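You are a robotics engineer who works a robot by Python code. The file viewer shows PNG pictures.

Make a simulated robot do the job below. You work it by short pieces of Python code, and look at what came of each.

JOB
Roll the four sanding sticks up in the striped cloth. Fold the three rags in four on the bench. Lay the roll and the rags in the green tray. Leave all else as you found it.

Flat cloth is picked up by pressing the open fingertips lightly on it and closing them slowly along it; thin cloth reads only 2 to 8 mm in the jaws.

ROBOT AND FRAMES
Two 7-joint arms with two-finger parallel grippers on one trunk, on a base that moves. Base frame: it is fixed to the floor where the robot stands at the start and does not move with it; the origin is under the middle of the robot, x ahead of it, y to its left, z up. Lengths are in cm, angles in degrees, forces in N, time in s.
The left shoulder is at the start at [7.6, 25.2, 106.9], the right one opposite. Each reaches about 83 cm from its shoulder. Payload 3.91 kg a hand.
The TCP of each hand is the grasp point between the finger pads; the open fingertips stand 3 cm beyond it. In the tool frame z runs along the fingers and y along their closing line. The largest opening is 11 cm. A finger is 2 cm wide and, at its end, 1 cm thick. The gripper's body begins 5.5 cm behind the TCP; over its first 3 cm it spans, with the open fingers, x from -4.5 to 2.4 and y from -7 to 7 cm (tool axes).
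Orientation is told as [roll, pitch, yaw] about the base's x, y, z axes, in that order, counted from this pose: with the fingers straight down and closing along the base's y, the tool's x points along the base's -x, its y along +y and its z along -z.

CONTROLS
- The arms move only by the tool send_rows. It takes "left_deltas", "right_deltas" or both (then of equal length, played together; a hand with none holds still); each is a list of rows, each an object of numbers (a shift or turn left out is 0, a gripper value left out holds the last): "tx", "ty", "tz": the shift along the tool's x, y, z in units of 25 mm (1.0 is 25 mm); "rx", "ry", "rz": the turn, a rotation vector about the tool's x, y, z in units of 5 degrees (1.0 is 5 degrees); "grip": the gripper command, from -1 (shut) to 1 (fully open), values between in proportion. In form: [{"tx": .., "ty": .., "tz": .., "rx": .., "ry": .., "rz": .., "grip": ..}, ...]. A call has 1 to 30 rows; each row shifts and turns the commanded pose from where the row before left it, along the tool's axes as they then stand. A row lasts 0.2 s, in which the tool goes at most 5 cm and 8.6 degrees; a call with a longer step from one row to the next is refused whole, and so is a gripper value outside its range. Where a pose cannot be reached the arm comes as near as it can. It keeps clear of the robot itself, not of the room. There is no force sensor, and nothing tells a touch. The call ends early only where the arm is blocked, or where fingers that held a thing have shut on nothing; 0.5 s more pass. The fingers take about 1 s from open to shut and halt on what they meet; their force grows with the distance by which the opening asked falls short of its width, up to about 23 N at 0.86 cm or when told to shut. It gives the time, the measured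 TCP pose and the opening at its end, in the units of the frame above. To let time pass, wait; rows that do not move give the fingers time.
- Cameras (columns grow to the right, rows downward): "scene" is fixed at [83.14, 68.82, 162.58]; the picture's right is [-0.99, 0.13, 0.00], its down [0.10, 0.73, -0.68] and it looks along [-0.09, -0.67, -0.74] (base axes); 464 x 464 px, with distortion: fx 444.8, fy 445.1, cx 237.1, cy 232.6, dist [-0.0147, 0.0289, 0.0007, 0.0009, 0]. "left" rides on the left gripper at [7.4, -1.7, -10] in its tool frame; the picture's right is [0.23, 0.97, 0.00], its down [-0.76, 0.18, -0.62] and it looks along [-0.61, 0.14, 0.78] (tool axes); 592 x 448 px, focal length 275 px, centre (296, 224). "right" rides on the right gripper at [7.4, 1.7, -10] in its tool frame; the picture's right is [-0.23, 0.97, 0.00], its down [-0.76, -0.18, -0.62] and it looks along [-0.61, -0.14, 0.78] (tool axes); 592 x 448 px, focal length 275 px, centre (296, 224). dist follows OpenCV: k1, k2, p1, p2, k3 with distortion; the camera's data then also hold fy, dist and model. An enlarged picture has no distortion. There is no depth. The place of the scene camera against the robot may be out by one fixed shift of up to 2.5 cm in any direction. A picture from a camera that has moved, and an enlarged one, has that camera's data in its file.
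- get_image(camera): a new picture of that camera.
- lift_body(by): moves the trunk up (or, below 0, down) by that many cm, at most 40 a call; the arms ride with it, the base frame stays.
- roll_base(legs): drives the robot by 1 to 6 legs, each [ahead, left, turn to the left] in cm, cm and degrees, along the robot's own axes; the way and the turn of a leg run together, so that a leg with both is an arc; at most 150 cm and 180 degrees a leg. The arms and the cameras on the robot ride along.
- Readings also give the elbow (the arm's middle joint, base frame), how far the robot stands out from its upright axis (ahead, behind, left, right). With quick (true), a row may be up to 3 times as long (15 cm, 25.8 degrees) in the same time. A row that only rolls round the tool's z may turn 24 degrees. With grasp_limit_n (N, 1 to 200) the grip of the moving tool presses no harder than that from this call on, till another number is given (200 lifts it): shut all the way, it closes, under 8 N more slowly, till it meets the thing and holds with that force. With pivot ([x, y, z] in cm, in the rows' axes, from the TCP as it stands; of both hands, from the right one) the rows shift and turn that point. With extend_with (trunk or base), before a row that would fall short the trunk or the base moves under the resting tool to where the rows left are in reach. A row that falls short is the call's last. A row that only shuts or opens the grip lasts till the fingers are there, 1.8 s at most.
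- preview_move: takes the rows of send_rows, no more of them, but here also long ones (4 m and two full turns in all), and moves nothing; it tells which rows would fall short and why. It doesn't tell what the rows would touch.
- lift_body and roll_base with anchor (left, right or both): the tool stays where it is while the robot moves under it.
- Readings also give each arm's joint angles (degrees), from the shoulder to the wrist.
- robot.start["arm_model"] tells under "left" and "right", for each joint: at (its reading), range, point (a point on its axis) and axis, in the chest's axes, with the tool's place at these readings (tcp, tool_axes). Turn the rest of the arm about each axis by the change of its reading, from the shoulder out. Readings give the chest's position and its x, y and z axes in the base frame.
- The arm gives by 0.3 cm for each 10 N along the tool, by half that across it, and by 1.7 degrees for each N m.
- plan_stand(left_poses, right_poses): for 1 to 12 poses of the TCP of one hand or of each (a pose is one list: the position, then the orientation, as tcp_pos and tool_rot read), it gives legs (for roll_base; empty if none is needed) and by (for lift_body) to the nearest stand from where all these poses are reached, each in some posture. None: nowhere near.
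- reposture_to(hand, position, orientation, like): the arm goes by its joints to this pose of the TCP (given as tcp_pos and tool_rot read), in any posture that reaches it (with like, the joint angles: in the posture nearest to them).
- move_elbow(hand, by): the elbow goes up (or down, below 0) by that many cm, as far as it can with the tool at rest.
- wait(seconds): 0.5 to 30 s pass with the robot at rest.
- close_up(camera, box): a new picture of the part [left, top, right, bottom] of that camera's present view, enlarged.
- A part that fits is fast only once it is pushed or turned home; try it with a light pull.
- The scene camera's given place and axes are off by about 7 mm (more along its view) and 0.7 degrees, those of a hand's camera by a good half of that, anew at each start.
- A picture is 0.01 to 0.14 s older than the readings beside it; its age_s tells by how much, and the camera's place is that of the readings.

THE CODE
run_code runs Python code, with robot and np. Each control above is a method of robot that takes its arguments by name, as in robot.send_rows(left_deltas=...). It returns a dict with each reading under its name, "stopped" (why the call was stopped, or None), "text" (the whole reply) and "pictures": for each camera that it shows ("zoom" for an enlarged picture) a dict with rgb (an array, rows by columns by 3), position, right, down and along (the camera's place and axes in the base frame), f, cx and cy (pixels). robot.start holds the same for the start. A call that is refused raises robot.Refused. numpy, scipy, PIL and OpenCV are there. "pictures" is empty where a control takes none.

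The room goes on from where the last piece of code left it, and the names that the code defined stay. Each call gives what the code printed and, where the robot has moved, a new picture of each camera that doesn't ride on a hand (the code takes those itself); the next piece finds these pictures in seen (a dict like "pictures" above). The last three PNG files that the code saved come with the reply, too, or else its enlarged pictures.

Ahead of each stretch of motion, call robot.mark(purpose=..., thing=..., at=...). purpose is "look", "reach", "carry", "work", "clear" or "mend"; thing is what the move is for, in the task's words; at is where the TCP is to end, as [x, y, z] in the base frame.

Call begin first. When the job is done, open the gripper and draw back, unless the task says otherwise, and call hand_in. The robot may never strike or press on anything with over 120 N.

Request:
begin()

```text
The code runs in /workdir/runs/start0.
time_s: 0.0
left_tcp_pos: [48.23, 23.96, 108.62]
left_tool_rot: [-0.2, -0.3, -0.4]
left_gripper_width: 10.99
left_joint angles: [153.8, 46.2, -96.5, 100.6, -65.2, 101.8, -124.5]
left_elbow: [29.19, 47.1, 119.89]
right_tcp_pos: [39.37, -17.45, 111.17]
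right_tool_rot: [-0.1, -0.5, 0.3]
right_gripper_width: 10.99
right_joint angles: [154.8, 42.5, -85.9, 113.8, -56.8, 103.2, -104.2]
right_elbow: [29.7, -45.5, 121.53]
trunk travel left (down, up): [-33.2, 18.2]
robot x, y, heading: [-0.26, 0.12, -0.2]
stands out: [53.0, 31.0, 54.0, 52.0]
chest position: [5.9, -0.0, 107.93]
chest axes: [[0.8495, 0.0, -0.5276], [0.0, 1.0, 0.0], [0.5276, 0.0, 0.8495]]
at 0 s; pictures: scene
```

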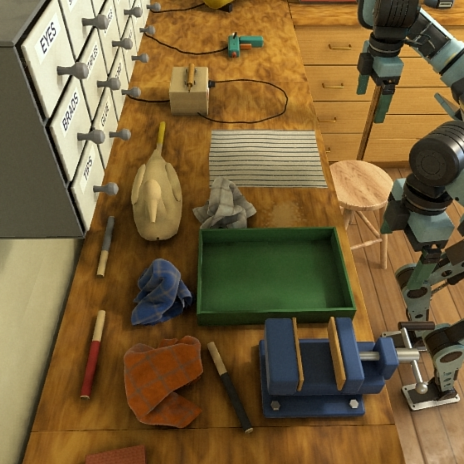

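```python
import json
from PIL import Image
s=robot.start
print({k:(v if k not in('pictures',) else None) for k,v in s.items()})
def save(p,name,scale=1):
    im=Image.fromarray(p['rgb'])
    if scale!=1: im=im.resize((int(im.width*scale),int(im.height*scale)),Image.LANCZOS)
    im.save(name)
for c in ['left','right']:
    r=robot.get_image(camera=c); p=r['pictures'][c]; save(p,c+'.png',1.5); print({k:v for k,v in p.items() if k!='rgb'})
p=robot.get_image(camera='scene')['pictures']['scene']; save(p,'scene.png',2.2);print({k:v for k,v in p.items() if k!='rgb'})
```

```text
{'stopped': None, 'text': 'time_s: 0.0\nleft_tcp_pos: [48.23, 23.96, 108.62]\nleft_tool_rot: [-0.2, -0.3, -0.4]\nleft_gripper_width: 10.99\nleft_joint angles: [153.8, 46.2, -96.5, 100.6, -65.2, 101.8, -124.5]\nleft_elbow: [29.19, 47.1, 119.89]\nright_tcp_pos: [39.37, -17.45, 111.17]\nright_tool_rot: [-0.1, -0.5, 0.3]\nright_gripper_width: 10.99\nright_joint angles: [154.8, 42.5, -85.9, 113.8, -56.8, 103.2, -104.2]\nright_elbow: [29.7, -45.5, 121.53]\ntrunk travel left (down, up): [-33.2, 18.2]\nrobot x, y, heading: [-0.26, 0.12, -0.2]\nstands out: [53.0, 31.0, 54.0, 52.0]\nchest position: [5.9, -0.0, 107.93]\nchest axes: [[0.8495, 0.0, -0.5276], [0.0, 1.0, 0.0], [0.5276, 0.0, 0.8495]]', 'time_s': 0.0, 'left_tcp_pos': [48.23, 23.96, 108.62], 'left_tool_rot': [-0.2, -0.3, -0.4], 'left_gripper_width': 10.99, 'left_joint angles': [153.8, 46.2, -96.5, 100.6, -65.2, 101.8, -124.5], 'left_elbow': [29.19, 47.1, 119.89], 'right_tcp_pos': [39.37, -17.45, 111.17], 'right_tool_rot': [-0.1, -0.5, 0.3], 'right_gripper_width': 10.99, 'right_joint angles': [154.8, 42.5, -85.9, 113.8, -56.8, 103.2, -104.2], 'right_elbow': [29.7, -45.5, 121.53], 'trunk travel left (down, up)': [-33.2, 18.2], 'robot x, y, heading': [-0.26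, 0.12, -0.2], 'stands out': [53.0, 31.0, 54.0, 52.0], 'chest position': [5.9, -0.0, 107.93], 'chest axes': [[0.8495, 0.0, -0.5276], [0.0, 1.0, 0.0], [0.5276, 0.0, 0.8495]], 'pictures': None, 'arm_model': {'left': {'at': [153.79, 46.15, -96.54, 100.63, -65.2, 101.8, -124.54], 'range': [[-66.0, 170.0], [-23.0, 147.0], [-147.0, 147.0], [2.0, 144.0], [-164.0, 164.0], [-115.0, 115.0], [-172.0, 172.0]], 'point': [[2.0, 18.2, 0.0], [2.0, 25.2, 0.0], [5.05, 32.4, 6.21], [13.44, 47.14, 22.46], [18.06, 40.92, 29.22], [25.48, 24.01, 38.99], [28.4, 24.0, 34.33]], 'axis': [[0.0, -1.0, 0.0], [-0.8972, 0.0, 0.4417], [-0.306, -0.7212, -0.6215], [0.855, 0.0789, -0.5125], [-0.355, 0.8095, -0.4677], [0.7018, 0.5613, 0.4388], [-0.532, 0.0032, 0.8468]], 'slides': [False, False, False, False, False, False, False], 'tcp': [35.59, 23.95, 22.9], 'tool_axes': [[-0.8467, 0.007, -0.532], [0.0076, 1.0, 0.001], [0.532, -0.0032, -0.8468]]}, 'right': {'at': [154.81, 42.55, -85.85, 113.82, -56.84, 103.2, -104.19], 'range': [[-66.0, 170.0], [-23.0, 147.0], [-147.0, 147.0], [2.0, 144.0], [-164.0, 164.0], [-115.0, 115.0], [-172.0, 172.0]], 'point': [[2.0, -18.2, 0.0], [2.0, -25.2, 0.0], [5.13, -31.95, 6.66], [13.1, -45.5, 24.11], [14.98, -37.17, 29.83], [16.57, -17.43, 36.46], [19.51, -17.43, 31.81]], 'axis': [[0.0, -1.0, 0.0], [0.9049, 0.0, -0.4257], [0.3136, -0.6762, 0.6666], [-0.9233, -0.0533, 0.3803], [0.0761, 0.9453, 0.3172], [-0.8202, 0.2403, -0.5192], [0.5347, -0.001, -0.8451]], 'slides': [False, False, False, False, False, False, False], 'tcp': [26.73, -17.45, 20.4], 'tool_axes': [[-0.845, -0.0049, -0.5347], [-0.0036, 1.0, -0.0035], [0.5347, -0.001, -0.8451]]}}}
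{'position': array([ 40.74,  22.35, 118.6 ]), 'right': array([-0.2198,  0.9755, -0.0039]), 'down': array([0.7607, 0.174 , 0.6254]), 'along': array([ 0.6108,  0.1345, -0.7804]), 'f': 275.3, 'cx': 296.0, 'cy': 224.0, 'age_s': 0.042}
{'position': array([ 31.94, -15.82, 121.16]), 'right': array([2.231e-01, 9.748e-01, 4.000e-04]), 'down': array([ 0.758 , -0.1738,  0.6286]), 'along': array([ 0.6128, -0.1399, -0.7777]), 'f': 275.3, 'cx': 296.0, 'cy': 224.0, 'age_s': 0.027}
{'position': array([ 83.14,  68.82, 162.58]), 'right': array([-0.9909,  0.1349,  0.    ]), 'down': array([ 0.0996,  0.7311, -0.675 ]), 'along': array([-0.0911, -0.6688, -0.7378]), 'f': 444.8, 'cx': 237.1, 'cy': 232.6, 'fy': 445.1, 'dist': array([-0.0147,  0.0289,  0.0007,  0.0009,  0.    ]), 'model': 'radial', 'age_s': 0.03}
at 0 s; pictures: left.png, right.png, scene.png
```

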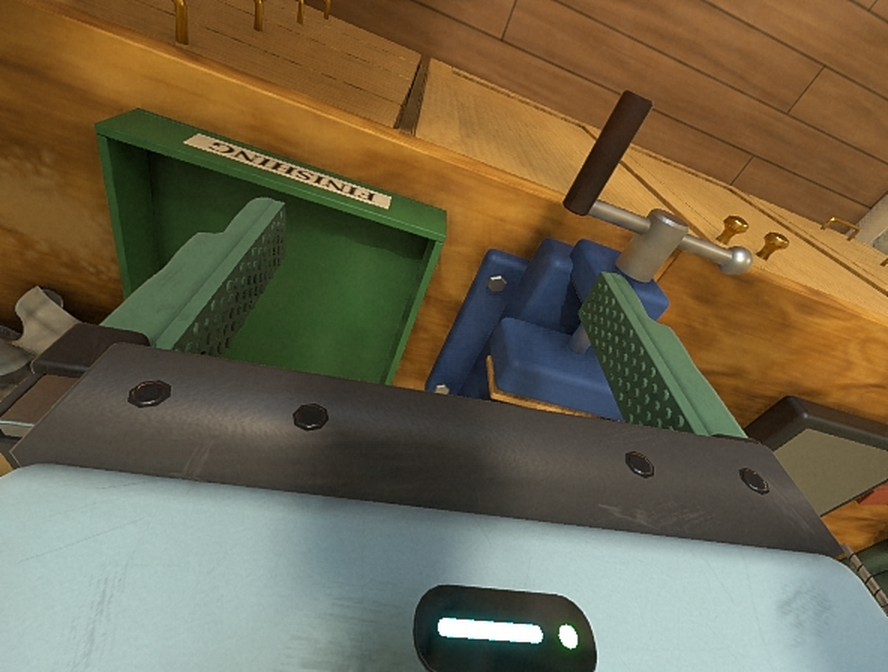

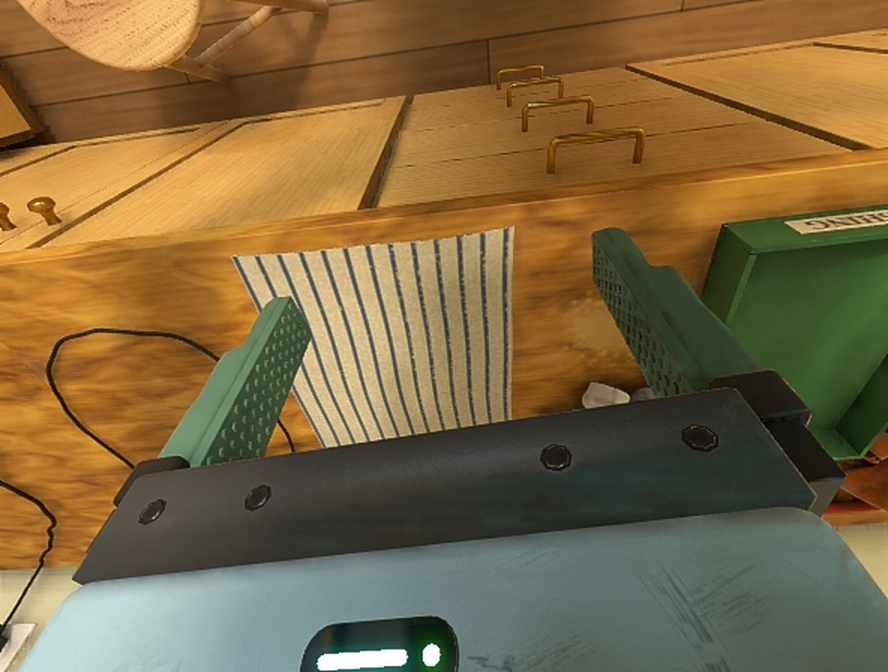

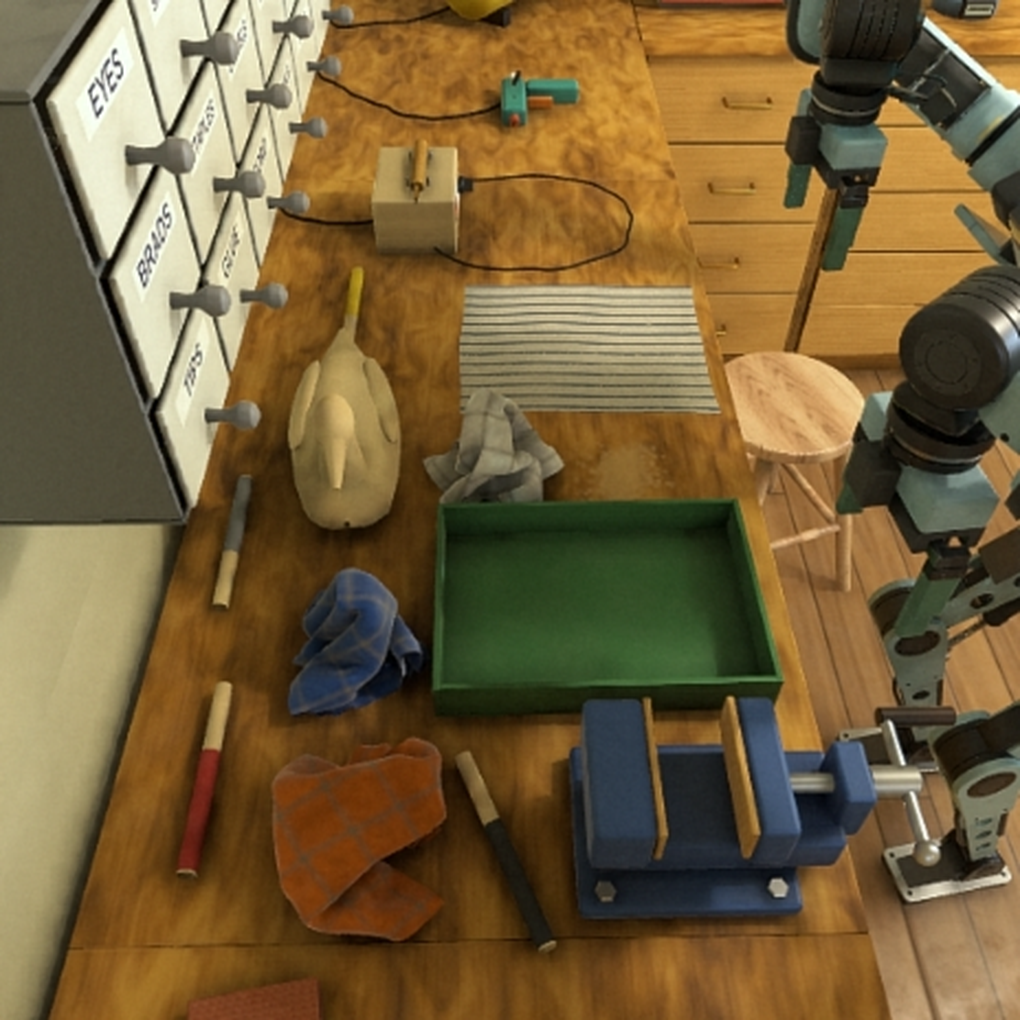

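```python
def cu(cam,box,name,scale=1):
    r=robot.close_up(camera=cam,box=box); p=r['pictures']['zoom']; save(p,name,scale); return p
z1=cu('scene',[110,100,270,260],'z1.png',2)
z2=cu('scene',[70,240,260,440],'z2.png',2)
z3=cu('scene',[180,100,360,280],'z3.png',2)
print(z1['rgb'].shape,{k:v for k,v in z1.items() if k!='rgb'})
```

```text
(464, 464, 3) {'position': array([ 83.14,  68.82, 162.58]), 'right': array([-0.9909,  0.1349,  0.    ]), 'down': array([ 0.0996,  0.7311, -0.675 ]), 'along': array([-0.0911, -0.6688, -0.7378]), 'f': 1286.4, 'cx': 368.7, 'cy': 384.5, 'age_s': 0.03}
at 0 s; pictures: z1.png, z2.png, z3.png
```

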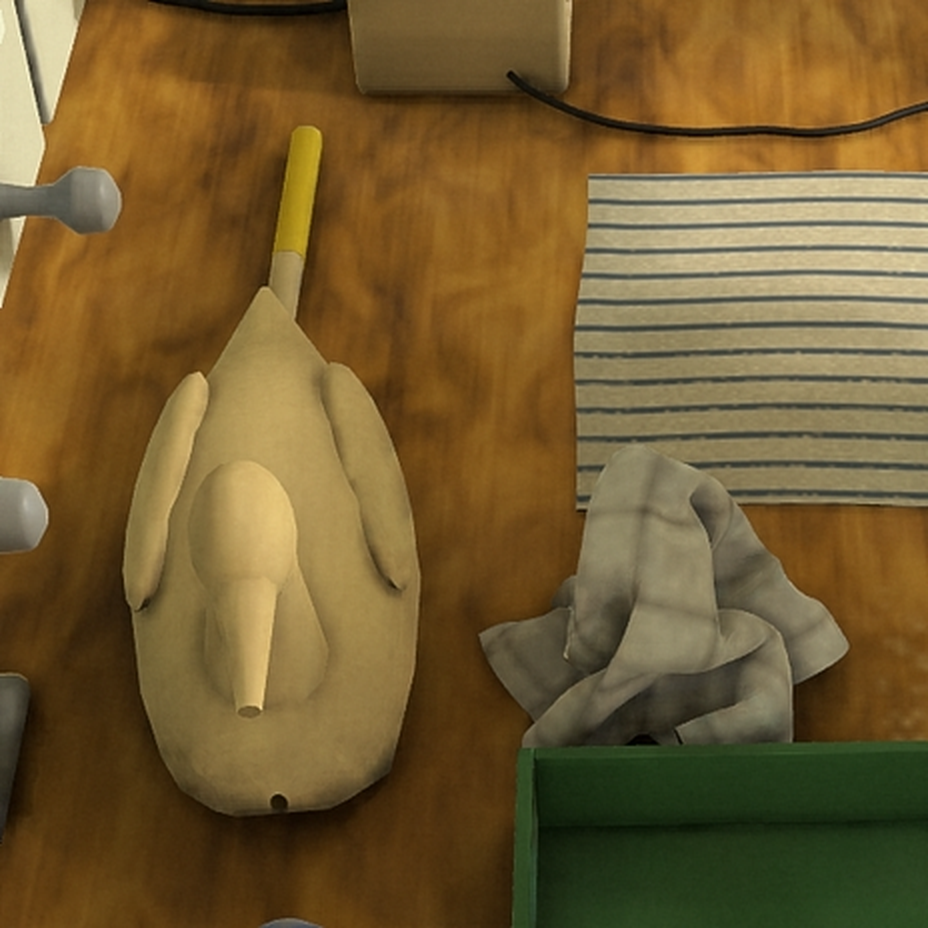

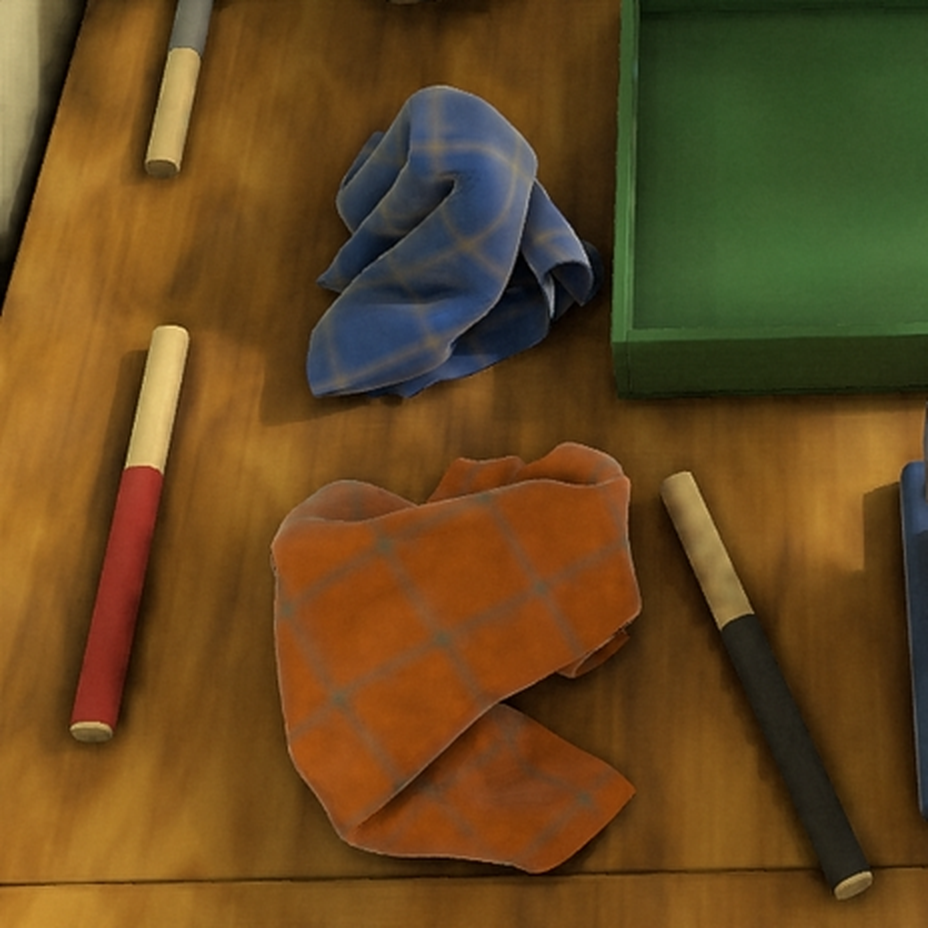

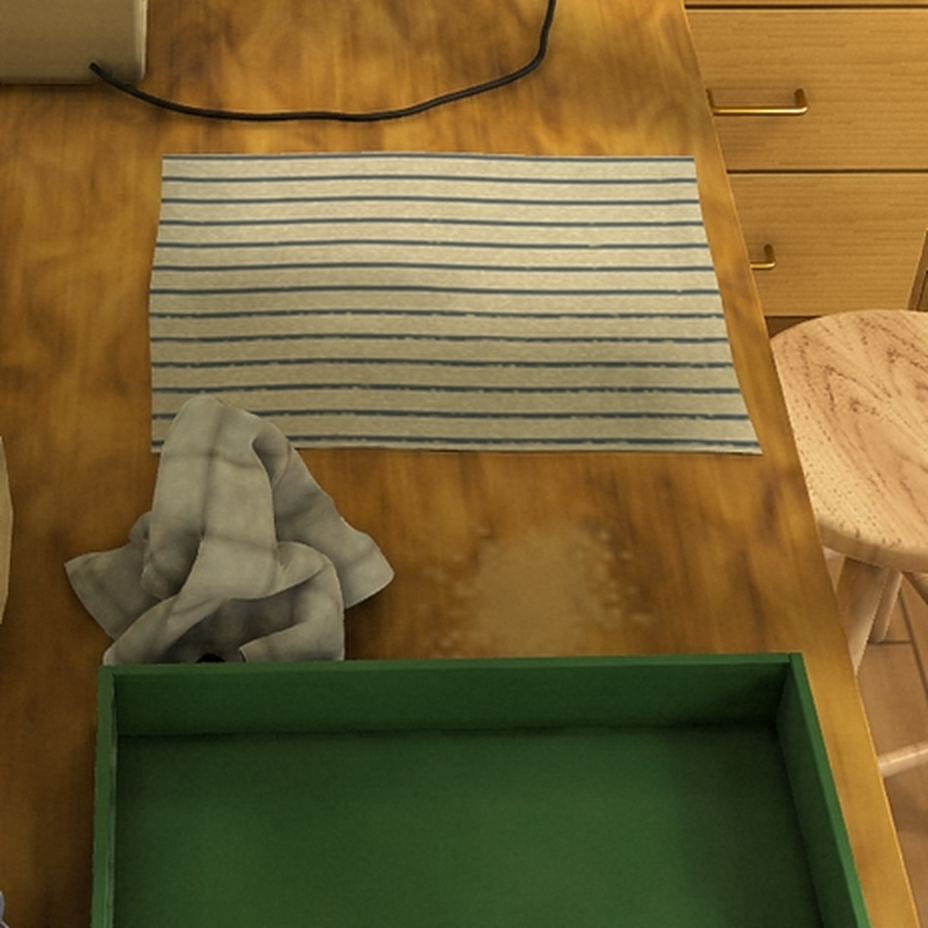

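```python
import cv2
def ray(p,u,v,scale=1):
    u=(u+0.5)/scale-0.5; v=(v+0.5)/scale-0.5
    if 'dist' in p and p.get('dist') is not None:
        K=np.array([[p['f'],0,p['cx']],[0,p.get('fy',p['f']),p['cy']],[0,0,1]])
        x,y=cv2.undistortPoints(np.array([[[u,v]]],float),K,np.array(p['dist']))[0,0]
    else:
        x=(u-p['cx'])/p['f']; y=(v-p['cy'])/p['f']
    d=np.array(p['along'])+x*np.array(p['right'])+y*np.array(p['down'])
    return np.array(p['position'],float),d/np.linalg.norm(d)
def onz(p,u,v,z,scale=1):
    o,d=ray(p,u,v,scale); return o+d*(z-o[2])/d[2]
def tri(*rs):
    A=np.zeros((3,3));b=np.zeros(3)
    for o,d in rs:
        M=np.eye(3)-np.outer(d,d);A+=M;b+=M@o
    x=np.linalg.solve(A,b)
    return x,[round(float(np.linalg.norm(np.cross(x-o,d))),2) for o,d in rs]
def proj(p,X,scale=1):
    X=np.array(X,float)-p['position']; z=X@p['along']; x=X@p['right']/z; y=X@p['down']/z
    if p.get('dist') is not None:
        k1,k2,p1,p2,k3=p['dist'];r2=x*x+y*y;f=1+k1*r2+k2*r2*r2
        x,y=x*f+2*p1*x*y+p2*(r2+2*x*x), y*f+p1*(r2+2*y*y)+2*p2*x*y
    return np.array([(p['cx']+p['f']*x+.5)*scale-.5,(p['cy']+p.get('fy',p['f'])*y+.5)*scale-.5])
np.set_printoptions(precision=2,suppress=True)
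L0=robot.get_image(camera='left')['pictures']['left'];R0=robot.get_image(camera='right')['pictures']['right'];S0=robot.get_image(camera='scene')['pictures']['scene']
print(tri(ray(R0,233,256,1.5),ray(z3,693,157,2)))
print(tri(ray(R0,515,226,1.5),ray(z3,762,455,2)))
print('tray near -y top', tri(ray(R0,750,253,1.5),ray(z3,803,654,2),ray(L0,96,126,1.5)), tri(ray(R0,750,253,1.5),ray(L0,96,126,1.5)))
print('tray near +y top', tri(ray(S0,783,681,2.2),ray(L0,446,240,1.5)))
print('tray near -y bot', tri(ray(R0,722,225,1.5),ray(L0,139,109,1.5)))
print('bolt',tri(ray(S0,779,886,2.2),ray(L0,497,284,1.5)))
```

```text
(array([ 45.45, -39.19,  85.73]), [0.43, 0.43])
(array([ 48.55, -13.01,  85.93]), [0.12, 0.12])
tray near -y top (array([51.79,  4.02, 91.24]), [0.74, 1.1, 1.32]) (array([51.03,  3.61, 92.59]), [0.56, 0.56])
tray near +y top (array([54.27, 25.45, 89.57]), [0.04, 0.04])
tray near -y bot (array([50.81,  3.7 , 88.28]), [0.47, 0.47])
bolt (array([59.61, 36.09, 80.53]), [4.17, 4.17])
at 0 s; pictures: none, as the robot has not moved
```

```python
a1=cu('right',[432,110,592,310],'a1.png',1.5)
a2=cu('left',[40,40,320,260],'a2.png',1.5)
a3=cu('scene',[185,215,375,335],'a3.png',2)
print(a1['rgb'].shape,a2['rgb'].shape,a3['rgb'].shape)
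```

```text
(448, 592, 3) (448, 592, 3) (464, 464, 3)
at 0 s; pictures: a1.png, a2.png, a3.png
```

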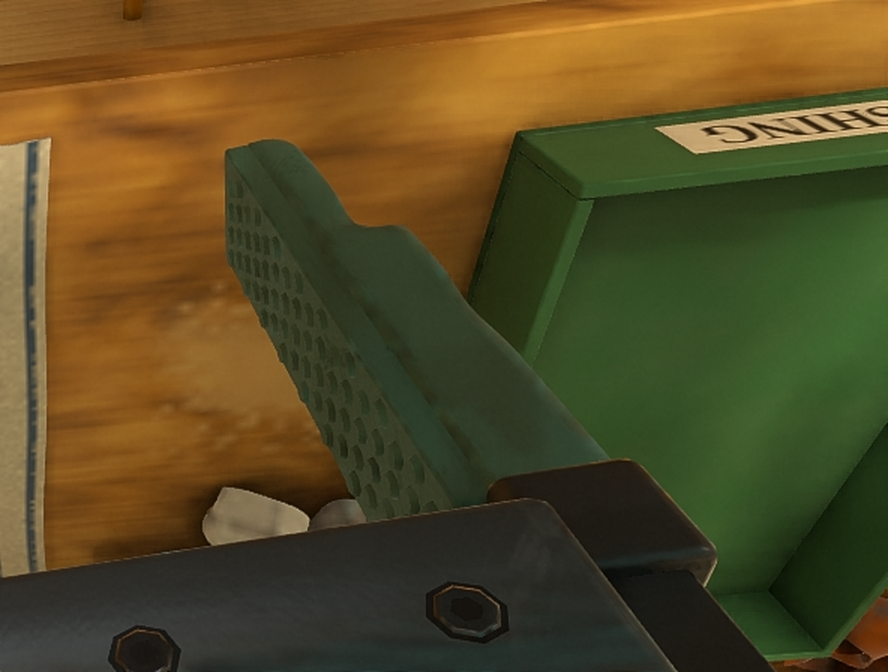

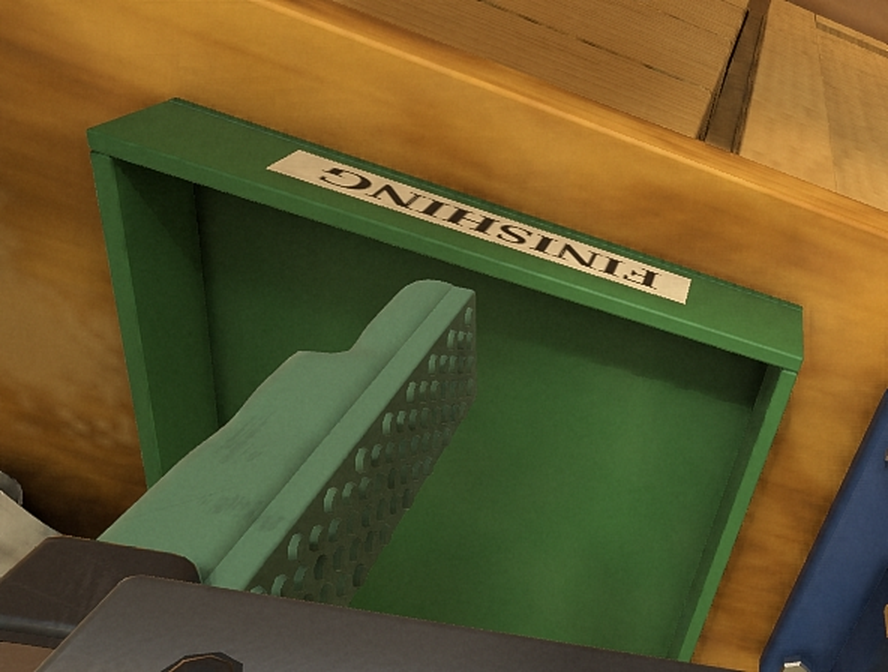

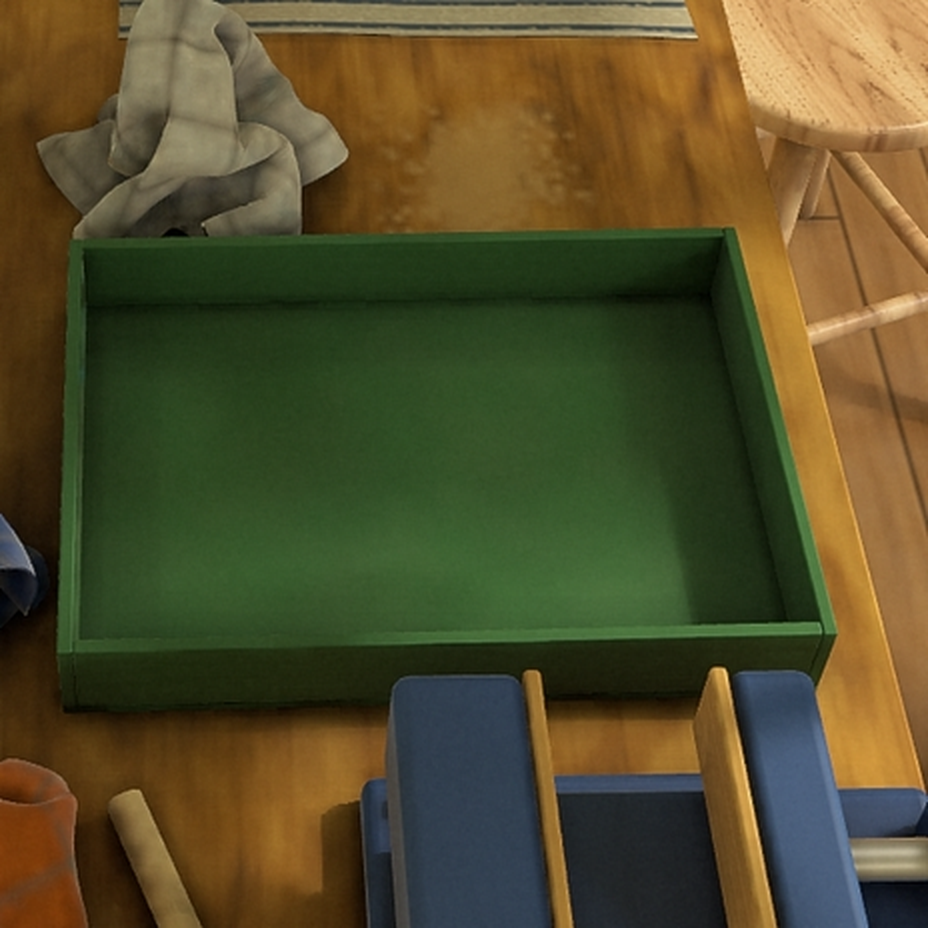

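```python
print('tray near -y bot', tri(ray(a1,518,131,1.5),ray(a2,175,98,1.5)))
print('tray near -y top', tri(ray(a1,583,186,1.5),ray(a2,87,131,1.5)),tri(ray(a1,583,186,1.5),ray(a2,87,131,1.5),ray(a3,736,228,2)))
print('tray near +y top', tri(ray(a2,803,360,1.5),ray(a3,837,634,2)))
print('label', tri(ray(a1,654,127,1.5),ray(a2,299,151,1.5)),tri(ray(a1,696,153,1.5),ray(a2,267,168,1.5)))
print('far +y top', tri(ray(a1,829,661,1.5),ray(a3,58,653,2)))
print('rag corner', tri(ray(a1,221,488,1.5),ray(a3,349,155,2)))
ZB=86
for n,(u,v) in dict(cloth1=(163,155),cloth2=(693,157),cloth3=(762,455),cloth4=(152,451),edge1=(685,0),edge2=(915,920)).items(): print(n,onz(z3,u,v,ZB,2))
for n,(u,v) in dict(t1=(70,240),t2=(736,228),t3=(837,634),t4=(58,653)).items(): print(n,onz(a3,u,v,91,2))
for n,(u,v) in dict(red1=(171,335),red2=(92,730),blk1=(678,482),blk2=(853,884),gr2=(163,167)).items(): print(n,onz(z2,u,v,ZB+1,2))
for n,(u,v) in dict(y1=(307,134),y2=(283,310)).items(): print(n,onz(z1,u,v,ZB+1,2))
for n,(u,v) in dict(gr1=(245,481),back1=(52,1015),back2=(183,530),back3=(330,20),front=(885,1015),front2=(635,10)).items(): print(n,onz(S0,u,v,ZB,2.2))
```

```text
tray near -y bot (array([50.7 ,  3.71, 88.35]), [0.42, 0.42])
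tray near -y top (array([50.8 ,  3.66, 92.6 ]), [0.41, 0.41]) (array([51.65,  4.02, 91.2 ]), [0.63, 1.31, 1.12])
tray near +y top (array([54.1 , 25.46, 89.37]), [0.05, 0.05])
label (array([51.11,  7.88, 89.32]), [0.38, 0.38]) (array([51.1 ,  7.91, 91.49]), [0.4, 0.4])
far +y top (array([84.67, 23.66, 91.88]), [0.2, 0.2])
rag corner (array([68.65, -6.54, 87.08]), [0.69, 0.69])
cloth1 [ 75.64 -42.5   86.  ]
cloth2 [ 45.5  -38.19  86.  ]
cloth3 [ 48.5  -12.82  86.  ]
cloth4 [ 78.64 -17.23  86.  ]
edge1 [ 41.76 -54.66  86.  ]
edge2 [50.02 15.98 86.  ]
t1 [82.42  1.75 91.  ]
t2 [52.49  5.08 91.  ]
t3 [54.71 26.47 91.  ]
t4 [84.56 23.27 91.  ]
red1 [103.27  17.84  87.  ]
red2 [105.    34.83  87.  ]
blk1 [82.5  27.65 87.  ]
blk2 [77.87 44.07 87.  ]
gr2 [104.25   8.71  87.  ]
y1 [ 89.79 -46.58  87.  ]
y2 [ 91.26 -31.98  87.  ]
gr1 [103.13  -9.3   86.  ]
back1 [113.99  43.5   86.  ]
back2 [109.18  -2.91  86.  ]
back3 [  93.57 -136.3    86.  ]
front [54.39 51.6  86.  ]
front2 [  32.84 -132.99   86.  ]
at 0 s; pictures: none, as the robot has not moved
```

```python
from scipy.spatial.transform import Rotation as Rot, Slerp
from scipy.optimize import least_squares
RD=np.array([[-1,0,0],[0,1,0],[0,0,-1.]])
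def R_of(rpy): return Rot.from_euler('xyz',rpy,degrees=True).as_matrix()@RD
def rpy_of(R): return Rot.from_matrix(R@RD.T).as_euler('xyz',degrees=True)
obs={
'c2':[('R',R0,233,256,1.5),('S',z3,693,157,2)],
'c3':[('R',a1,51,138,1.5),('S',z3,762,455,2)],
'tb':[('R',a1,518,131,1.5),('L',a2,175,98,1.5)],
'tt':[('R',a1,583,186,1.5),('L',a2,87,131,1.5),('S',a3,736,228,2)],
'tt2':[('L',a2,803,360,1.5),('S',a3,837,634,2)],
'l1':[('R',a1,654,127,1.5),('L',a2,299,151,1.5)],
'l2':[('R',a1,696,153,1.5),('L',a2,267,168,1.5)],
'tt3':[('R',a1,829,661,1.5),('S',a3,58,653,2)],
'rag':[('R',a1,221,488,1.5),('S',a3,349,155,2)],
'bolt':[('L',L0,497,284,1.5),],
}
obs.pop('bolt')
def corr(p,x):
    q=dict(p);Rr=Rot.from_rotvec(np.radians(x[3:6])).as_matrix()
    q['position']=np.array(p['position'])+x[:3]
    for k in('right','down','along'): q[k]=Rr@np.array(p[k])
    return q
names=list(obs)
def res(x):
    C={'S':x[0:6],'L':x[6:12],'R':x[12:18]};P=x[20:].reshape(-1,3);r=[]
    for n,X in zip(names,P):
        for c,p,u,v,s_ in obs[n]:
            o,d=ray(corr(p,C[c]),u,v,s_); r+=list(np.cross(X-o,d)/0.08)
        if n in('c2','c3'): r.append((X[2]-x[18]-0.15)/0.1)
        if n=='tb': r.append((X[2]-x[18])/0.1)
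        if n in('tt','tt2','tt3'): r.append((X[2]-x[19])/0.05)
    r+=list(x[0:3]/1.3)+list(x[3:6]/0.45)
    for k in(6,12): r+=list(x[k:k+3]/0.3)+list(x[k+3:k+6]/0.35)
    return np.array(r)
x0=np.r_[np.zeros(18),88,92,np.concatenate([tri(*[ray(p,u,v,s_) for c,p,u,v,s_ in obs[n]])[0] for n in names])]
sol=least_squares(res,x0);x=sol.x;print(sol.cost,x[:6],x[6:12],x[12:18],x[18:20]);print(dict(zip(names,x[20:].reshape(-1,3))))
print('foot',onz(S0,890,855,2,2.2),onz(S0,905,900,2,2.2),onz(S0,1012,875,2,2.2))
print(robot.plan_stand(left_poses=[[104,26,92,0,-30,0]])['text'])
print(robot.plan_stand(left_poses=[[104,26,92,0,0,0]])['text'])
```

```text
17.82616538699405 [-1.73 -1.13  1.38 -0.03 -0.12  0.09] [ 0.27  0.04 -0.05  0.02 -0.16  0.18] [-0.17  0.02 -0.03 -0.24  0.53 -0.12] [87.82 92.2 ]
{'c2': array([ 44.4 , -38.33,  88.  ]), 'c3': array([ 47.26, -13.45,  87.91]), 'tb': array([50.85,  3.69, 87.84]), 'tt': array([50.93,  3.68, 92.19]), 'tt2': array([53.15, 25.2 , 92.21]), 'l1': array([51.25,  7.89, 88.84]), 'l2': array([51.24,  7.94, 91.04]), 'tt3': array([82.96, 22.09, 92.21]), 'rag': array([66.93, -7.38, 88.31])}
foot [12.47  9.11  2.  ] [12.97 16.64  2.  ] [-6.26 15.04  2.  ]
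legs: [[15.0, 15.0, 0.0], [0.0, 0.0, -60.0]]
by: 0.0
legs: [[22.5, 37.5, 0.0], [0.0, 0.0, -90.0]]
by: 0.0
at 0 s; pictures: scene
```

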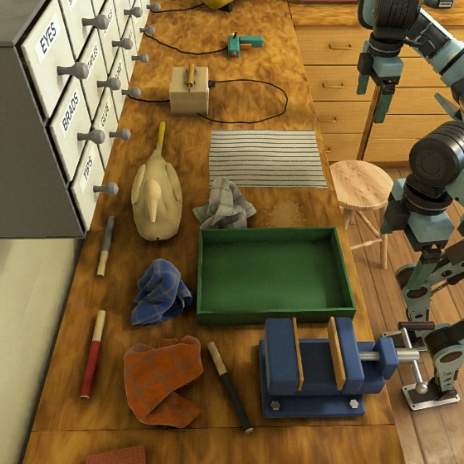

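```python
CS=x[:6].copy();CL=x[6:12].copy();CR=x[12:18].copy()
ZB=87.9
def S(p): return corr(p,CS)
e1=onz(S(S0),885,1015,ZB,2.2);e2=onz(S(S0),635,10,ZB,2.2);print(e1,e2,np.degrees(np.arctan2(*(e1-e2)[:2])))
print('edge from R',onz(R0,0,262,ZB,1.5),onz(R0,880,160,ZB,1.5),'L',onz(a2,260,0,ZB,1.5),onz(a2,887,222,ZB,1.5))
for n,(u,v) in dict(cloth1=(163,155),cloth2=(693,157),cloth3=(762,455),cloth4=(152,451),edge1=(685,0),edge2=(915,920),cable=(380,117)).items(): print(n,onz(S(z3),u,v,ZB,2))
for n,(u,v) in dict(red1=(171,333),red2=(92,731),blk1=(677,480),blk2=(853,884),gr2=(163,167)).items(): print(n,onz(S(z2),u,v,ZB+.85,2))
for n,(u,v) in dict(y1=(307,134),y2=(283,310)).items(): print(n,onz(S(z1),u,v,ZB+.85,2))
for n,(u,v) in dict(gr1=(245,481),back1=(52,1015),back2=(183,530),back3=(330,20)).items(): print(n,onz(S(S0),u,v,ZB,2.2))
o,d=ray(S(S0),875,610,2.2);print('knee',[o+d*(y-o[1])/d[1] for y in(-12,12)])
for kw in [dict(left_poses=[[90,26,92,0,0,0]]),dict(left_poses=[[95,10,92,0,0,0]],right_poses=[[95,-10,92,0,0,0]]),dict(left_poses=[[102,25,92,0,-45,0]],right_poses=[[95,-25,92,0,-45,0]]),dict(left_poses=[[85,25,92,0,0,0]],right_poses=[[80,-25,92,0,0,0]]),dict(left_poses=[[90,25,92,0,0,0]],right_poses=[[85,-25,92,0,0,0]]),dict(left_poses=[[95,25,92,0,0,0]],right_poses=[[90,-25,92,0,0,0]])]:
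    print(kw,robot.plan_stand(**kw)['text'].replace('\n',' '))
```

```text
[53.06 50.52 87.9 ] [  31.91 -132.86   87.9 ] 6.57784734977968
edge from R [ 40.77 -59.01  87.9 ] [48.63 14.81 87.9 ] L [46.97  6.78 87.9 ] [49.05 27.3  87.9 ]
cloth1 [ 74.28 -42.97  87.9 ]
cloth2 [ 44.35 -38.66  87.9 ]
cloth3 [ 47.3  -13.46  87.9 ]
cloth4 [ 77.22 -17.86  87.9 ]
edge1 [ 40.67 -55.02  87.9 ]
edge2 [48.77 15.15 87.9 ]
cable [ 61.4  -45.04  87.9 ]
red1 [101.7   16.81  88.75]
red2 [103.38  33.87  88.75]
blk1 [81.02 26.58 88.75]
blk2 [76.36 43.02 88.75]
gr2 [102.68   7.81  88.75]
y1 [ 88.36 -47.28  88.75]
y2 [ 89.8  -32.73  88.75]
gr1 [101.56  -9.99  87.9 ]
back1 [112.28  42.52  87.9 ]
back2 [107.56  -3.64  87.9 ]
back3 [  92.25 -136.38   87.9 ]
knee [array([ 18.03, -12.  ,  46.85]), array([37.12, 12.  , 82.12])]
{'left_poses': [[90, 26, 92, 0, 0, 0]]} legs: [[15.0, 7.5, 0.0], [0.0, 0.0, -60.0]] by: 0.0
{'left_poses': [[95, 10, 92, 0, 0, 0]], 'right_poses': [[95, -10, 92, 0, 0, 0]]} legs: None by: None
{'left_poses': [[102, 25, 92, 0, -45, 0]], 'right_poses': [[95, -25, 92, 0, -45, 0]]} legs: None by: None
{'left_poses': [[85, 25, 92, 0, 0, 0]], 'right_poses': [[80, -25, 92, 0, 0, 0]]} legs: None by: None
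{'left_poses': [[90, 25, 92, 0, 0, 0]], 'right_poses': [[85, -25, 92, 0, 0, 0]]} legs: None by: None
{'left_poses': [[95, 25, 92, 0, 0, 0]], 'right_poses': [[90, -25, 92, 0, 0, 0]]} legs: None by: None
at 0 s; pictures: scene
```

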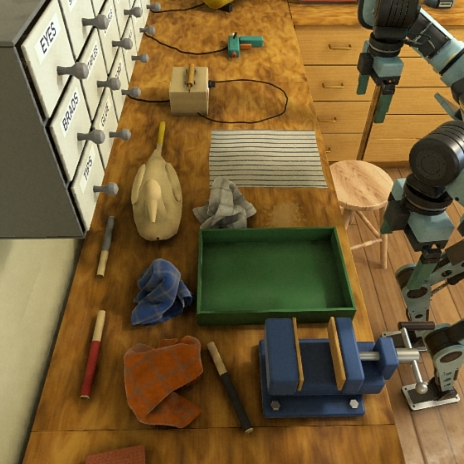

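```python
AM=robot.start['arm_model']
state=dict(robot.start)
def upd(r):
    for k,v in r.items():
        if k not in('pictures','text'): state[k]=v
    return r
def fk_chest(h,q,full=False):
    m=AM[h];R=np.eye(3);t=np.zeros(3);pts=[]
    for i in range(7):
        p=np.array(m['point'][i]);a=np.array(m['axis'][i]);a=a/np.linalg.norm(a)
        pts.append(R@p+t)
        Ri=Rot.from_rotvec(a*np.radians(q[i]-m['at'][i])).as_matrix()
        t=t+R@(p-Ri@p);R=R@Ri
    P=R@np.array(m['tcp'])+t;RR=R@np.array(m['tool_axes']).T
    return (P,RR,pts) if full else (P,RR)
def chest(st=None):
    st=st or state
    return np.array(st['chest position']),np.array(st['chest axes']).T
def fk(h,q,ch=None):
    c,C=ch or chest();P,R,pts=fk_chest(h,q,True);return c+C@P,C@R,[c+C@p for p in pts]
P,R,pts=fk('left',state['left_joint angles']);print(P,rpy_of(R),np.array(pts))
def rows_to(P0,R0_,P1,R1):
    d=R0_.T@(np.array(P1)-P0)/2.5;w=np.degrees(Rot.from_matrix(R0_.T@R1).as_rotvec())/5
    return dict(tx=d[0],ty=d[1],tz=d[2],rx=w[0],ry=w[1],rz=w[2])
def cur(h): return np.array(state[h+'_tcp_pos'],float),R_of(state[h+'_tool_rot'])
for tgt,rp in [([70,25,92],[0,0,0]),([75,25,92],[0,0,0]),([80,25,92],[0,0,0]),([90,25,92],[0,-45,0]),([100,25,92],[0,-45,0])]:
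    r=robot.preview_move(left_deltas=[rows_to(*cur('left'),tgt,R_of(rp))]);print(tgt,rp,r['text'],'\n')
for xx in (66,70,74,78,82):
    print(xx,robot.plan_stand(left_poses=[[xx+3,25,92,0,0,0]],right_poses=[[xx-3,-25,92,0,0,0]])['text'].replace('\n',' '))
```

```text
[ 48.23  23.98 108.64] [-0.24 -0.34 -0.31] [[  7.6   18.2  106.87]
 [  7.6   25.2  106.87]
 [ 13.46  32.41 110.54]
 [ 29.15  47.16 119.91]
 [ 36.64  40.95 123.23]
 [ 48.11  24.06 127.64]
 [ 48.14  24.04 122.14]]
[70, 25, 92] [0, 0, 0] every row is in reach 

[75, 25, 92] [0, 0, 0] left hand would fall short: row 1 (row 1: joint 7 at its end (1 is at the shoulder); short by 3.9 cm and 0.0 degrees; no clear posture reaches the last pose from here; it does with the base 10.0 cm ahead and 0.0 to the left; it does with the tool turned by [0.0, -30.0, 0.0] degrees about the base axes; with extend_with the robot looks for a place from which the rows are in reach) 

[80, 25, 92] [0, 0, 0] left hand would fall short: row 1 (row 1: joint 7 at its end (1 is at the shoulder); short by 9.7 cm and 0.0 degrees; no clear posture reaches the last pose from here; it does with the base 20.0 cm ahead and 0.0 to the left; with extend_with the robot looks for a place from which the rows are in reach) 

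[90, 25, 92] [0, -45, 0] left hand would fall short: row 1 (row 1: joint 7 at its end (1 is at the shoulder); short by 6.8 cm and 7.0 degrees; no clear posture reaches the last pose from here; it does with the base 10.0 cm ahead and 0.0 to the left; with extend_with the robot looks for a place from which the rows are in reach) 

[100, 25, 92] [0, -45, 0] left hand would fall short: row 1 (row 1: joint 7 at its end (1 is at the shoulder); short by 20.6 cm and 17.0 degrees; no clear posture reaches the last pose from here; it does with the base 20.0 cm ahead and 0.0 to the left; with extend_with the robot looks for a place from which the rows are in reach) 

66 legs: [[15.0, 0.0, 0.0]] by: 0.0
70 legs: [[15.0, 0.0, 0.0]] by: 0.0
74 legs: [[15.0, 0.0, 0.0]] by: 0.0
78 legs: [[15.0, 0.0, 0.0]] by: 0.0
82 legs: None by: None
at 0 s; pictures: scene
```

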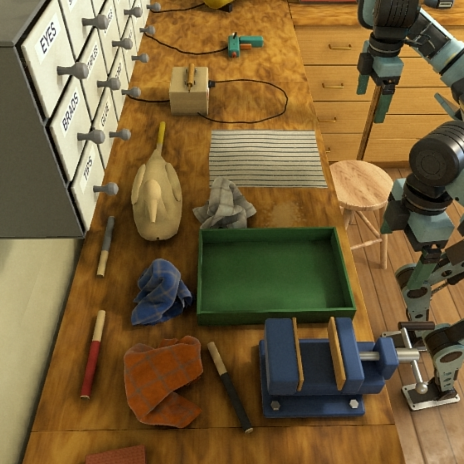

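```python
SS=S(S0);LL=corr(L0,CL);RR=corr(R0,CR)
print('crank tip',tri(ray(LL,637,97,1.5),ray(SS,952,716,2.2)),'crank root',tri(ray(LL,577,206,1.5),ray(SS,878,716,2.2)))
print('ball',tri(ray(LL,738,260,1.5),ray(SS,927,852,2.2)))
print('jaw corner',tri(ray(LL,503,325,1.5),ray(SS,772,702,2.2)), 'bolt',tri(ray(LL,497,284,1.5),ray(SS,779,886,2.2)))
for z in(40,45,50,55): print('stool',z,onz(SS,795,403,z,2.2),onz(SS,800,460,z,2.2),onz(SS,865,405,z,2.2),onz(RR,195,10,z,1.5),onz(RR,135,70,z,1.5))
YAW=-6.6
U=np.array([np.cos(np.radians(YAW)),np.sin(np.radians(YAW)),0]);V=np.array([-U[1],U[0],0]);Z=np.array([0,0,1.])
O=np.array([47.0,0,0])
def uv(P): P=np.array(P,float);return np.array([(P-O)@U,(P-O)@V,P[2]-ZB])
def B(u,v,h=0): return O+u*U+v*V+(ZB+h)*Z
def ik(h,P,R,q0,ch=None,wq=0.002):
    rg=np.array(AM[h]['range']);q0=np.clip(q0,rg[:,0]+1.01,rg[:,1]-1.01)
    def f(q):
        p,r,pts=fk(h,q,ch);return np.r_[p-P,np.degrees(Rot.from_matrix(r.T@R).as_rotvec())*0.3,(q-q0)*wq]
    s_=least_squares(f,q0,bounds=(rg[:,0]+1,rg[:,1]-1),xtol=1e-4,ftol=1e-5);return s_.x,np.linalg.norm(s_.fun[:6])
def chest_at(x,y,hd,dz=0):
    Rz=Rot.from_euler('z',hd,degrees=True).as_matrix();c,C=chest(robot.start);return Rz@c+[x,y,dz],Rz@C
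def Rax(a,deg): return Rot.from_rotvec(np.array(a,float)*np.radians(deg)).as_matrix()
def Rstick(cam,tilt=0,lean=0,yaw=YAW):
    # closing across the stick; cam=+1 camera on +v side ; tilt>0 fingers point to +u ; lean>0 fingers point to +v
    u=np.array([np.cos(np.radians(yaw)),np.sin(np.radians(yaw)),0]);v=np.array([-u[1],u[0],0])
    x_=cam*v;z_=-Z;R=np.c_[x_,np.cross(z_,x_),z_]
    return Rax(v,-tilt)@Rax(u,lean)@R
for n,P in dict(red1=(101.7,16.81,88.75),red2=(103.38,33.87,88.75),g1=(101.2,-9.5,88),g2=(102.68,7.8,88),wall=(112.28,42.5,88),wall2=(107.56,-3.64,88),c1=(74.28,-42.97,88),c2=(44.35,-38.66,88),c3=(47.3,-13.46,88),c4=(77.2,-17.86,88)).items(): print(n,uv(P))
q0=np.array(state['left_joint angles'])
for st in[(15,7.5,-45),(15,7.5,-55)]:
  ch=chest_at(*st)
  for cam in(1,-1):
    for n,P,R in[('gray',(102,3,90.5),Rstick(cam,17,-25)),('red',(102,25,90.5),Rstick(cam,15,-20)),('blk',(78.7,34.8,91),Rstick(cam,0,0,16)),('cloth',(58,-27,91),Rstick(cam,0,-20))]:
        q,e=ik('left',np.array(P),R,np.array([120,40,-90,60,-60,60,-60 if cam<0 else -150.]),ch);print(st,cam,n,q.round(),round(e,2),fk('left',q,ch)[2][3].round())
```

```text
crank tip (array([42.38, 32.12, 95.8 ]), [0.0, 0.0]) crank root (array([48.11, 31.45, 95.85]), [0.14, 0.14])
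ball (array([48.94, 42.48, 95.92]), [0.02, 0.02])
jaw corner (array([56.42, 29.67, 96.81]), [0.15, 0.15]) bolt (array([58.48, 35.42, 83.19]), [4.1, 4.1])
stool 40 [ 11.06 -65.81  40.  ] [ 15.14 -50.69  40.  ] [ -2.   -63.46  40.  ] [ 23.23 -53.85  40.  ] [ 27.95 -68.26  40.  ]
stool 45 [ 13.89 -60.43  45.  ] [ 17.81 -45.92  45.  ] [  1.37 -58.17  45.  ] [ 23.75 -51.51  45.  ] [ 28.18 -65.02  45.  ]
stool 50 [ 16.73 -55.04  50.  ] [ 20.49 -41.14  50.  ] [  4.73 -52.88  50.  ] [ 24.28 -49.16  50.  ] [ 28.42 -61.79  50.  ]
stool 55 [ 19.57 -49.66  55.  ] [ 23.16 -36.37  55.  ] [  8.1  -47.59  55.  ] [ 24.81 -46.82  55.  ] [ 28.65 -58.56  55.  ]
red1 [52.41 22.99  0.85]
red2 [52.11 40.13  0.85]
g1 [54.93 -3.21  0.1 ]
g2 [54.41 14.15  0.1 ]
wall [59.96 49.72  0.1 ]
wall2 [60.58  3.34  0.1 ]
c1 [ 32.04 -39.55   0.1 ]
c2 [  1.81 -38.71   0.1 ]
c3 [  1.85 -13.34   0.1 ]
c4 [ 32.05 -14.27   0.1 ]
(15, 7.5, -45) 1 gray [ 153.   66. -146.   86. -124.   23. -171.] 9.68 [ 69.  31. 113.]
(15, 7.5, -45) 1 red [ -26.  135.  -42.   47. -134.  -66. -129.] 0.01 [ 70.  23. 117.]
(15, 7.5, -45) 1 blk [  24.  146.  -64.  124. -108.    0. -171.] 7.58 [ 57.  31. 132.]
(15, 7.5, -45) 1 cloth [ 132.   29. -100.  101.  -89.   65. -159.] 0.0 [ 69.   8. 112.]
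(15, 7.5, -45) -1 gray [124.  62. -95.  51. -71.  63. -70.] 0.0 [ 71.  27. 107.]
(15, 7.5, -45) -1 red [124.  79. -92.  47. -71.  75. -89.] 0.0 [ 68.  36. 107.]
(15, 7.5, -45) -1 blk [110. 116. -78. 106. -85.  90. -38.] 0.0 [ 52.  50. 110.]
(15, 7.5, -45) -1 cloth [ 132.   29. -100.  101.  -89.   65.   21.] 0.0 [ 69.   8. 112.]
(15, 7.5, -55) 1 gray [ 162.   84. -146.   91. -131.   36. -171.] 11.25 [ 70.  30. 108.]
(15, 7.5, -55) 1 red [  -4.  122.  -51.   51. -150.  -62. -129.] 0.01 [ 70.  24. 118.]
(15, 7.5, -55) 1 blk [  16.  146.  -81.  106. -163.  -40. -114.] 0.22 [ 62.  22. 132.]
(15, 7.5, -55) 1 cloth [ 131.   45.  -98.  112.  -93.   68. -153.] 0.0 [ 72.   7. 111.]
(15, 7.5, -55) -1 gray [123.  80. -91.  62. -74.  64. -68.] 0.0 [ 71.  27. 107.]
(15, 7.5, -55) -1 red [120.  95. -87.  51. -72.  76. -91.] 0.0 [ 67.  35. 107.]
(15, 7.5, -55) -1 blk [103. 133. -81. 106. -79.  82. -46.] 0.0 [ 50.  47. 114.]
(15, 7.5, -55) -1 cloth [130.  45. -96. 112. -94.  69.  27.] 0.0 [ 72.   7. 110.]
at 0 s; pictures: none, as the robot has not moved
```

```python
from scipy.interpolate import PchipInterpolator
cmd={}   # commanded poses
gcur={'left':1.0,'right':1.0}
def sync(h=None):
    for k in ([h] if h else ['left','right']): cmd[k]=cur(k)
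def G(w): return float(np.clip(w/11*2-1,-1,1))
def show(r=None):
    for h in('left','right'):
        p=state[h+'_tcp_pos'];print(h,'uvh',uv(p),'xyz',p,'rot',state[h+'_tool_rot'],'w',state[h+'_gripper_width'],'q',np.round(state[h+'_joint angles']).astype(int).tolist(),'elb',np.round(state[h+'_elbow']))
    print('t',state['time_s'],'base',state['robot x, y, heading'],'chest',state['chest position'],'stopped',state.get('stopped'))
def plan(paths,v=4.0,w=7.0,ease=True,nmin=1):
    K=len(next(iter(paths.values())));data={};cost=np.zeros(K)
    for h,wps in paths.items():
        assert len(wps)==K
        Ps=[cmd[h][0]];Rs=[cmd[h][1]];gs=[gcur[h]]
        for wp in wps:
            Ps.append(np.array(wp[0],float) if wp[0] is not None else Ps[-1]);Rs.append(wp[1] if len(wp)>1 and wp[1] is not None else Rs[-1]);gs.append(G(wp[2]) if len(wp)>2 and wp[2] is not None else gs[-1])
        c=[max(np.linalg.norm(Ps[i+1]-Ps[i])/v,np.degrees(Rot.from_matrix(Rs[i].T@Rs[i+1]).magnitude())/w,abs(gs[i+1]-gs[i])/0.5,0.05) for i in range(K)]
        cost=np.maximum(cost,c);data[h]=(np.array(Ps),Rot.from_matrix(np.array(Rs)),np.array(gs))
    T=np.r_[0,np.cumsum(cost)];N=max(nmin,int(np.ceil(T[-1]))+(2 if ease and T[-1]>1.5 else 0))
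    while True:
        wt=np.ones(N)
        if ease and N>=4: wt[0]=wt[-1]=0.4;wt[1]=wt[-2]=0.8
        ts=np.minimum(np.cumsum(wt)/wt.sum()*T[-1],T[-1]);out={};poses={};ok=True
        for h,(Ps,Rs,gs) in data.items():
            pp=PchipInterpolator(T,Ps)(ts);rr=Slerp(T,Rs)(ts).as_matrix();gg=np.interp(ts,T,gs)
            p0,r0=cmd[h];rows=[];g0=gcur[h]
            for p,r,g in zip(pp,rr,gg):
                row=rows_to(p0,r0,p,r)
                if np.linalg.norm(p-p0)>4.9 or np.degrees(Rot.from_matrix(r0.T@r).magnitude())>8.4: ok=False
                if abs(g-g0)>1e-6: row['grip']=float(g)
                rows.append({k:float(x) for k,x in row.items()});p0,r0,g0=p,r,g
            out[h]=rows;poses[h]=(pp,rr,gg)
        if ok: return out,poses,N
        N+=1
def move(left=None,right=None,v=4.0,w=7.0,ease=True,nmin=1,dry=False,check=True,quiet=False,**kw):
    paths={h:p for h,p in(('left',left),('right',right)) if p}
    out,poses,N=plan(paths,v,w,ease,nmin)
    if check or dry:
        step=int(np.ceil(N/30));idx=list(range(step-1,N,step));
        if idx[-1]!=N-1: idx=idx[:29]+[N-1]
        pv={}
        for h in out:
            p0,r0=cmd[h];rows=[]
            for i in idx: rows.append({k:float(x) for k,x in rows_to(p0,r0,poses[h][0][i],poses[h][1][i]).items()});p0,r0=poses[h][0][i],poses[h][1][i]
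            pv[h+'_deltas']=rows
        t=robot.preview_move(**pv)['text']
        if dry or 'every row is in reach' not in t:
            print('PREVIEW',N,'rows:',t)
            if dry: return 'every row is in reach' in t
            raise RuntimeError('not in reach')
    nch=int(np.ceil(N/30));sz=int(np.ceil(N/nch))
    for a in range(0,N,sz):
        b=min(N,a+sz)
        r=upd(robot.send_rows(**{h+'_deltas':out[h][a:b] for h in out},**kw))
        for h in out: cmd[h]=(poses[h][0][b-1],poses[h][1][b-1]);gcur[h]=float(poses[h][2][b-1])
        if r['stopped']:
            print('STOPPED',r['stopped']);sync();show();raise RuntimeError('stopped')
    if not quiet:
        for h in out: print(h,N,'rows; err',cur(h)[0]-cmd[h][0],round(np.degrees(Rot.from_matrix(cur(h)[1].T@cmd[h][1]).magnitude()),2),'uvh',uv(cur(h)[0]),'w',state[h+'_gripper_width'])
    return r
def grip(left=None,right=None,**kw):
    a={}
    for h,wd in(('left',left),('right',right)):
        if wd is not None: a[h+'_deltas']=[{'grip':G(wd)}];gcur[h]=G(wd)
    r=upd(robot.send_rows(**a,**kw));print('grip',state['left_gripper_width'],state['right_gripper_width'],r['stopped']);return r
def pic(c,name=None,scale=1.5):
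    p=robot.get_image(camera=c)['pictures'][c]
    if name: save(p,name,scale)
    return p
def mark(purpose,thing,at): robot.mark(purpose=purpose,thing=thing,at=[float(a) for a in at])
def leg_to(x,y,hd):
    x0,y0,h0=state['robot x, y, heading'];th=np.radians(hd-h0)
    d=Rax(Z,-h0-(hd-h0)/2)@np.array([x-x0,y-y0,0])/np.sinc(th/2/np.pi);return [float(d[0]),float(d[1]),float(hd-h0)]
lg=leg_to(14.5,7.5,-52);print(lg)
mark('reach','sanding sticks',[63,-16,108.6])
r=upd(robot.roll_base(legs=[lg]));print(r['text']);sync()
L1=pic('left','left.png');R1=pic('right','right.png')
```

```text
[10.357284832227585, 13.578689596178677, -51.8]
time_s: 3.1
left_tcp_pos: [62.99, -16.58, 108.6]
left_tool_rot: [-0.2, -0.3, -53.0]
left_gripper_width: 10.99
left_joint angles: [153.8, 46.1, -96.5, 100.6, -65.2, 101.8, -124.5]
left_elbow: [69.79, 12.71, 119.92]
right_tcp_pos: [24.71, -34.74, 111.15]
right_tool_rot: [-0.1, -0.5, -52.3]
right_gripper_width: 10.99
right_joint angles: [154.8, 42.6, -85.9, 113.8, -56.8, 103.2, -104.2]
right_elbow: [-3.39, -44.1, 121.48]
trunk travel left (down, up): [-33.2, 18.2]
robot x, y, heading: [14.78, 7.12, -52.5]
stands out: [53.0, 31.0, 54.0, 52.0]
chest position: [18.26, 2.47, 107.93]
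chest axes: [[0.5162, -0.6744, -0.5279], [0.7941, 0.6078, 0.0], [0.3208, -0.4192, 0.8493]]
at 3 s; pictures: scene, left.png, right.png
```

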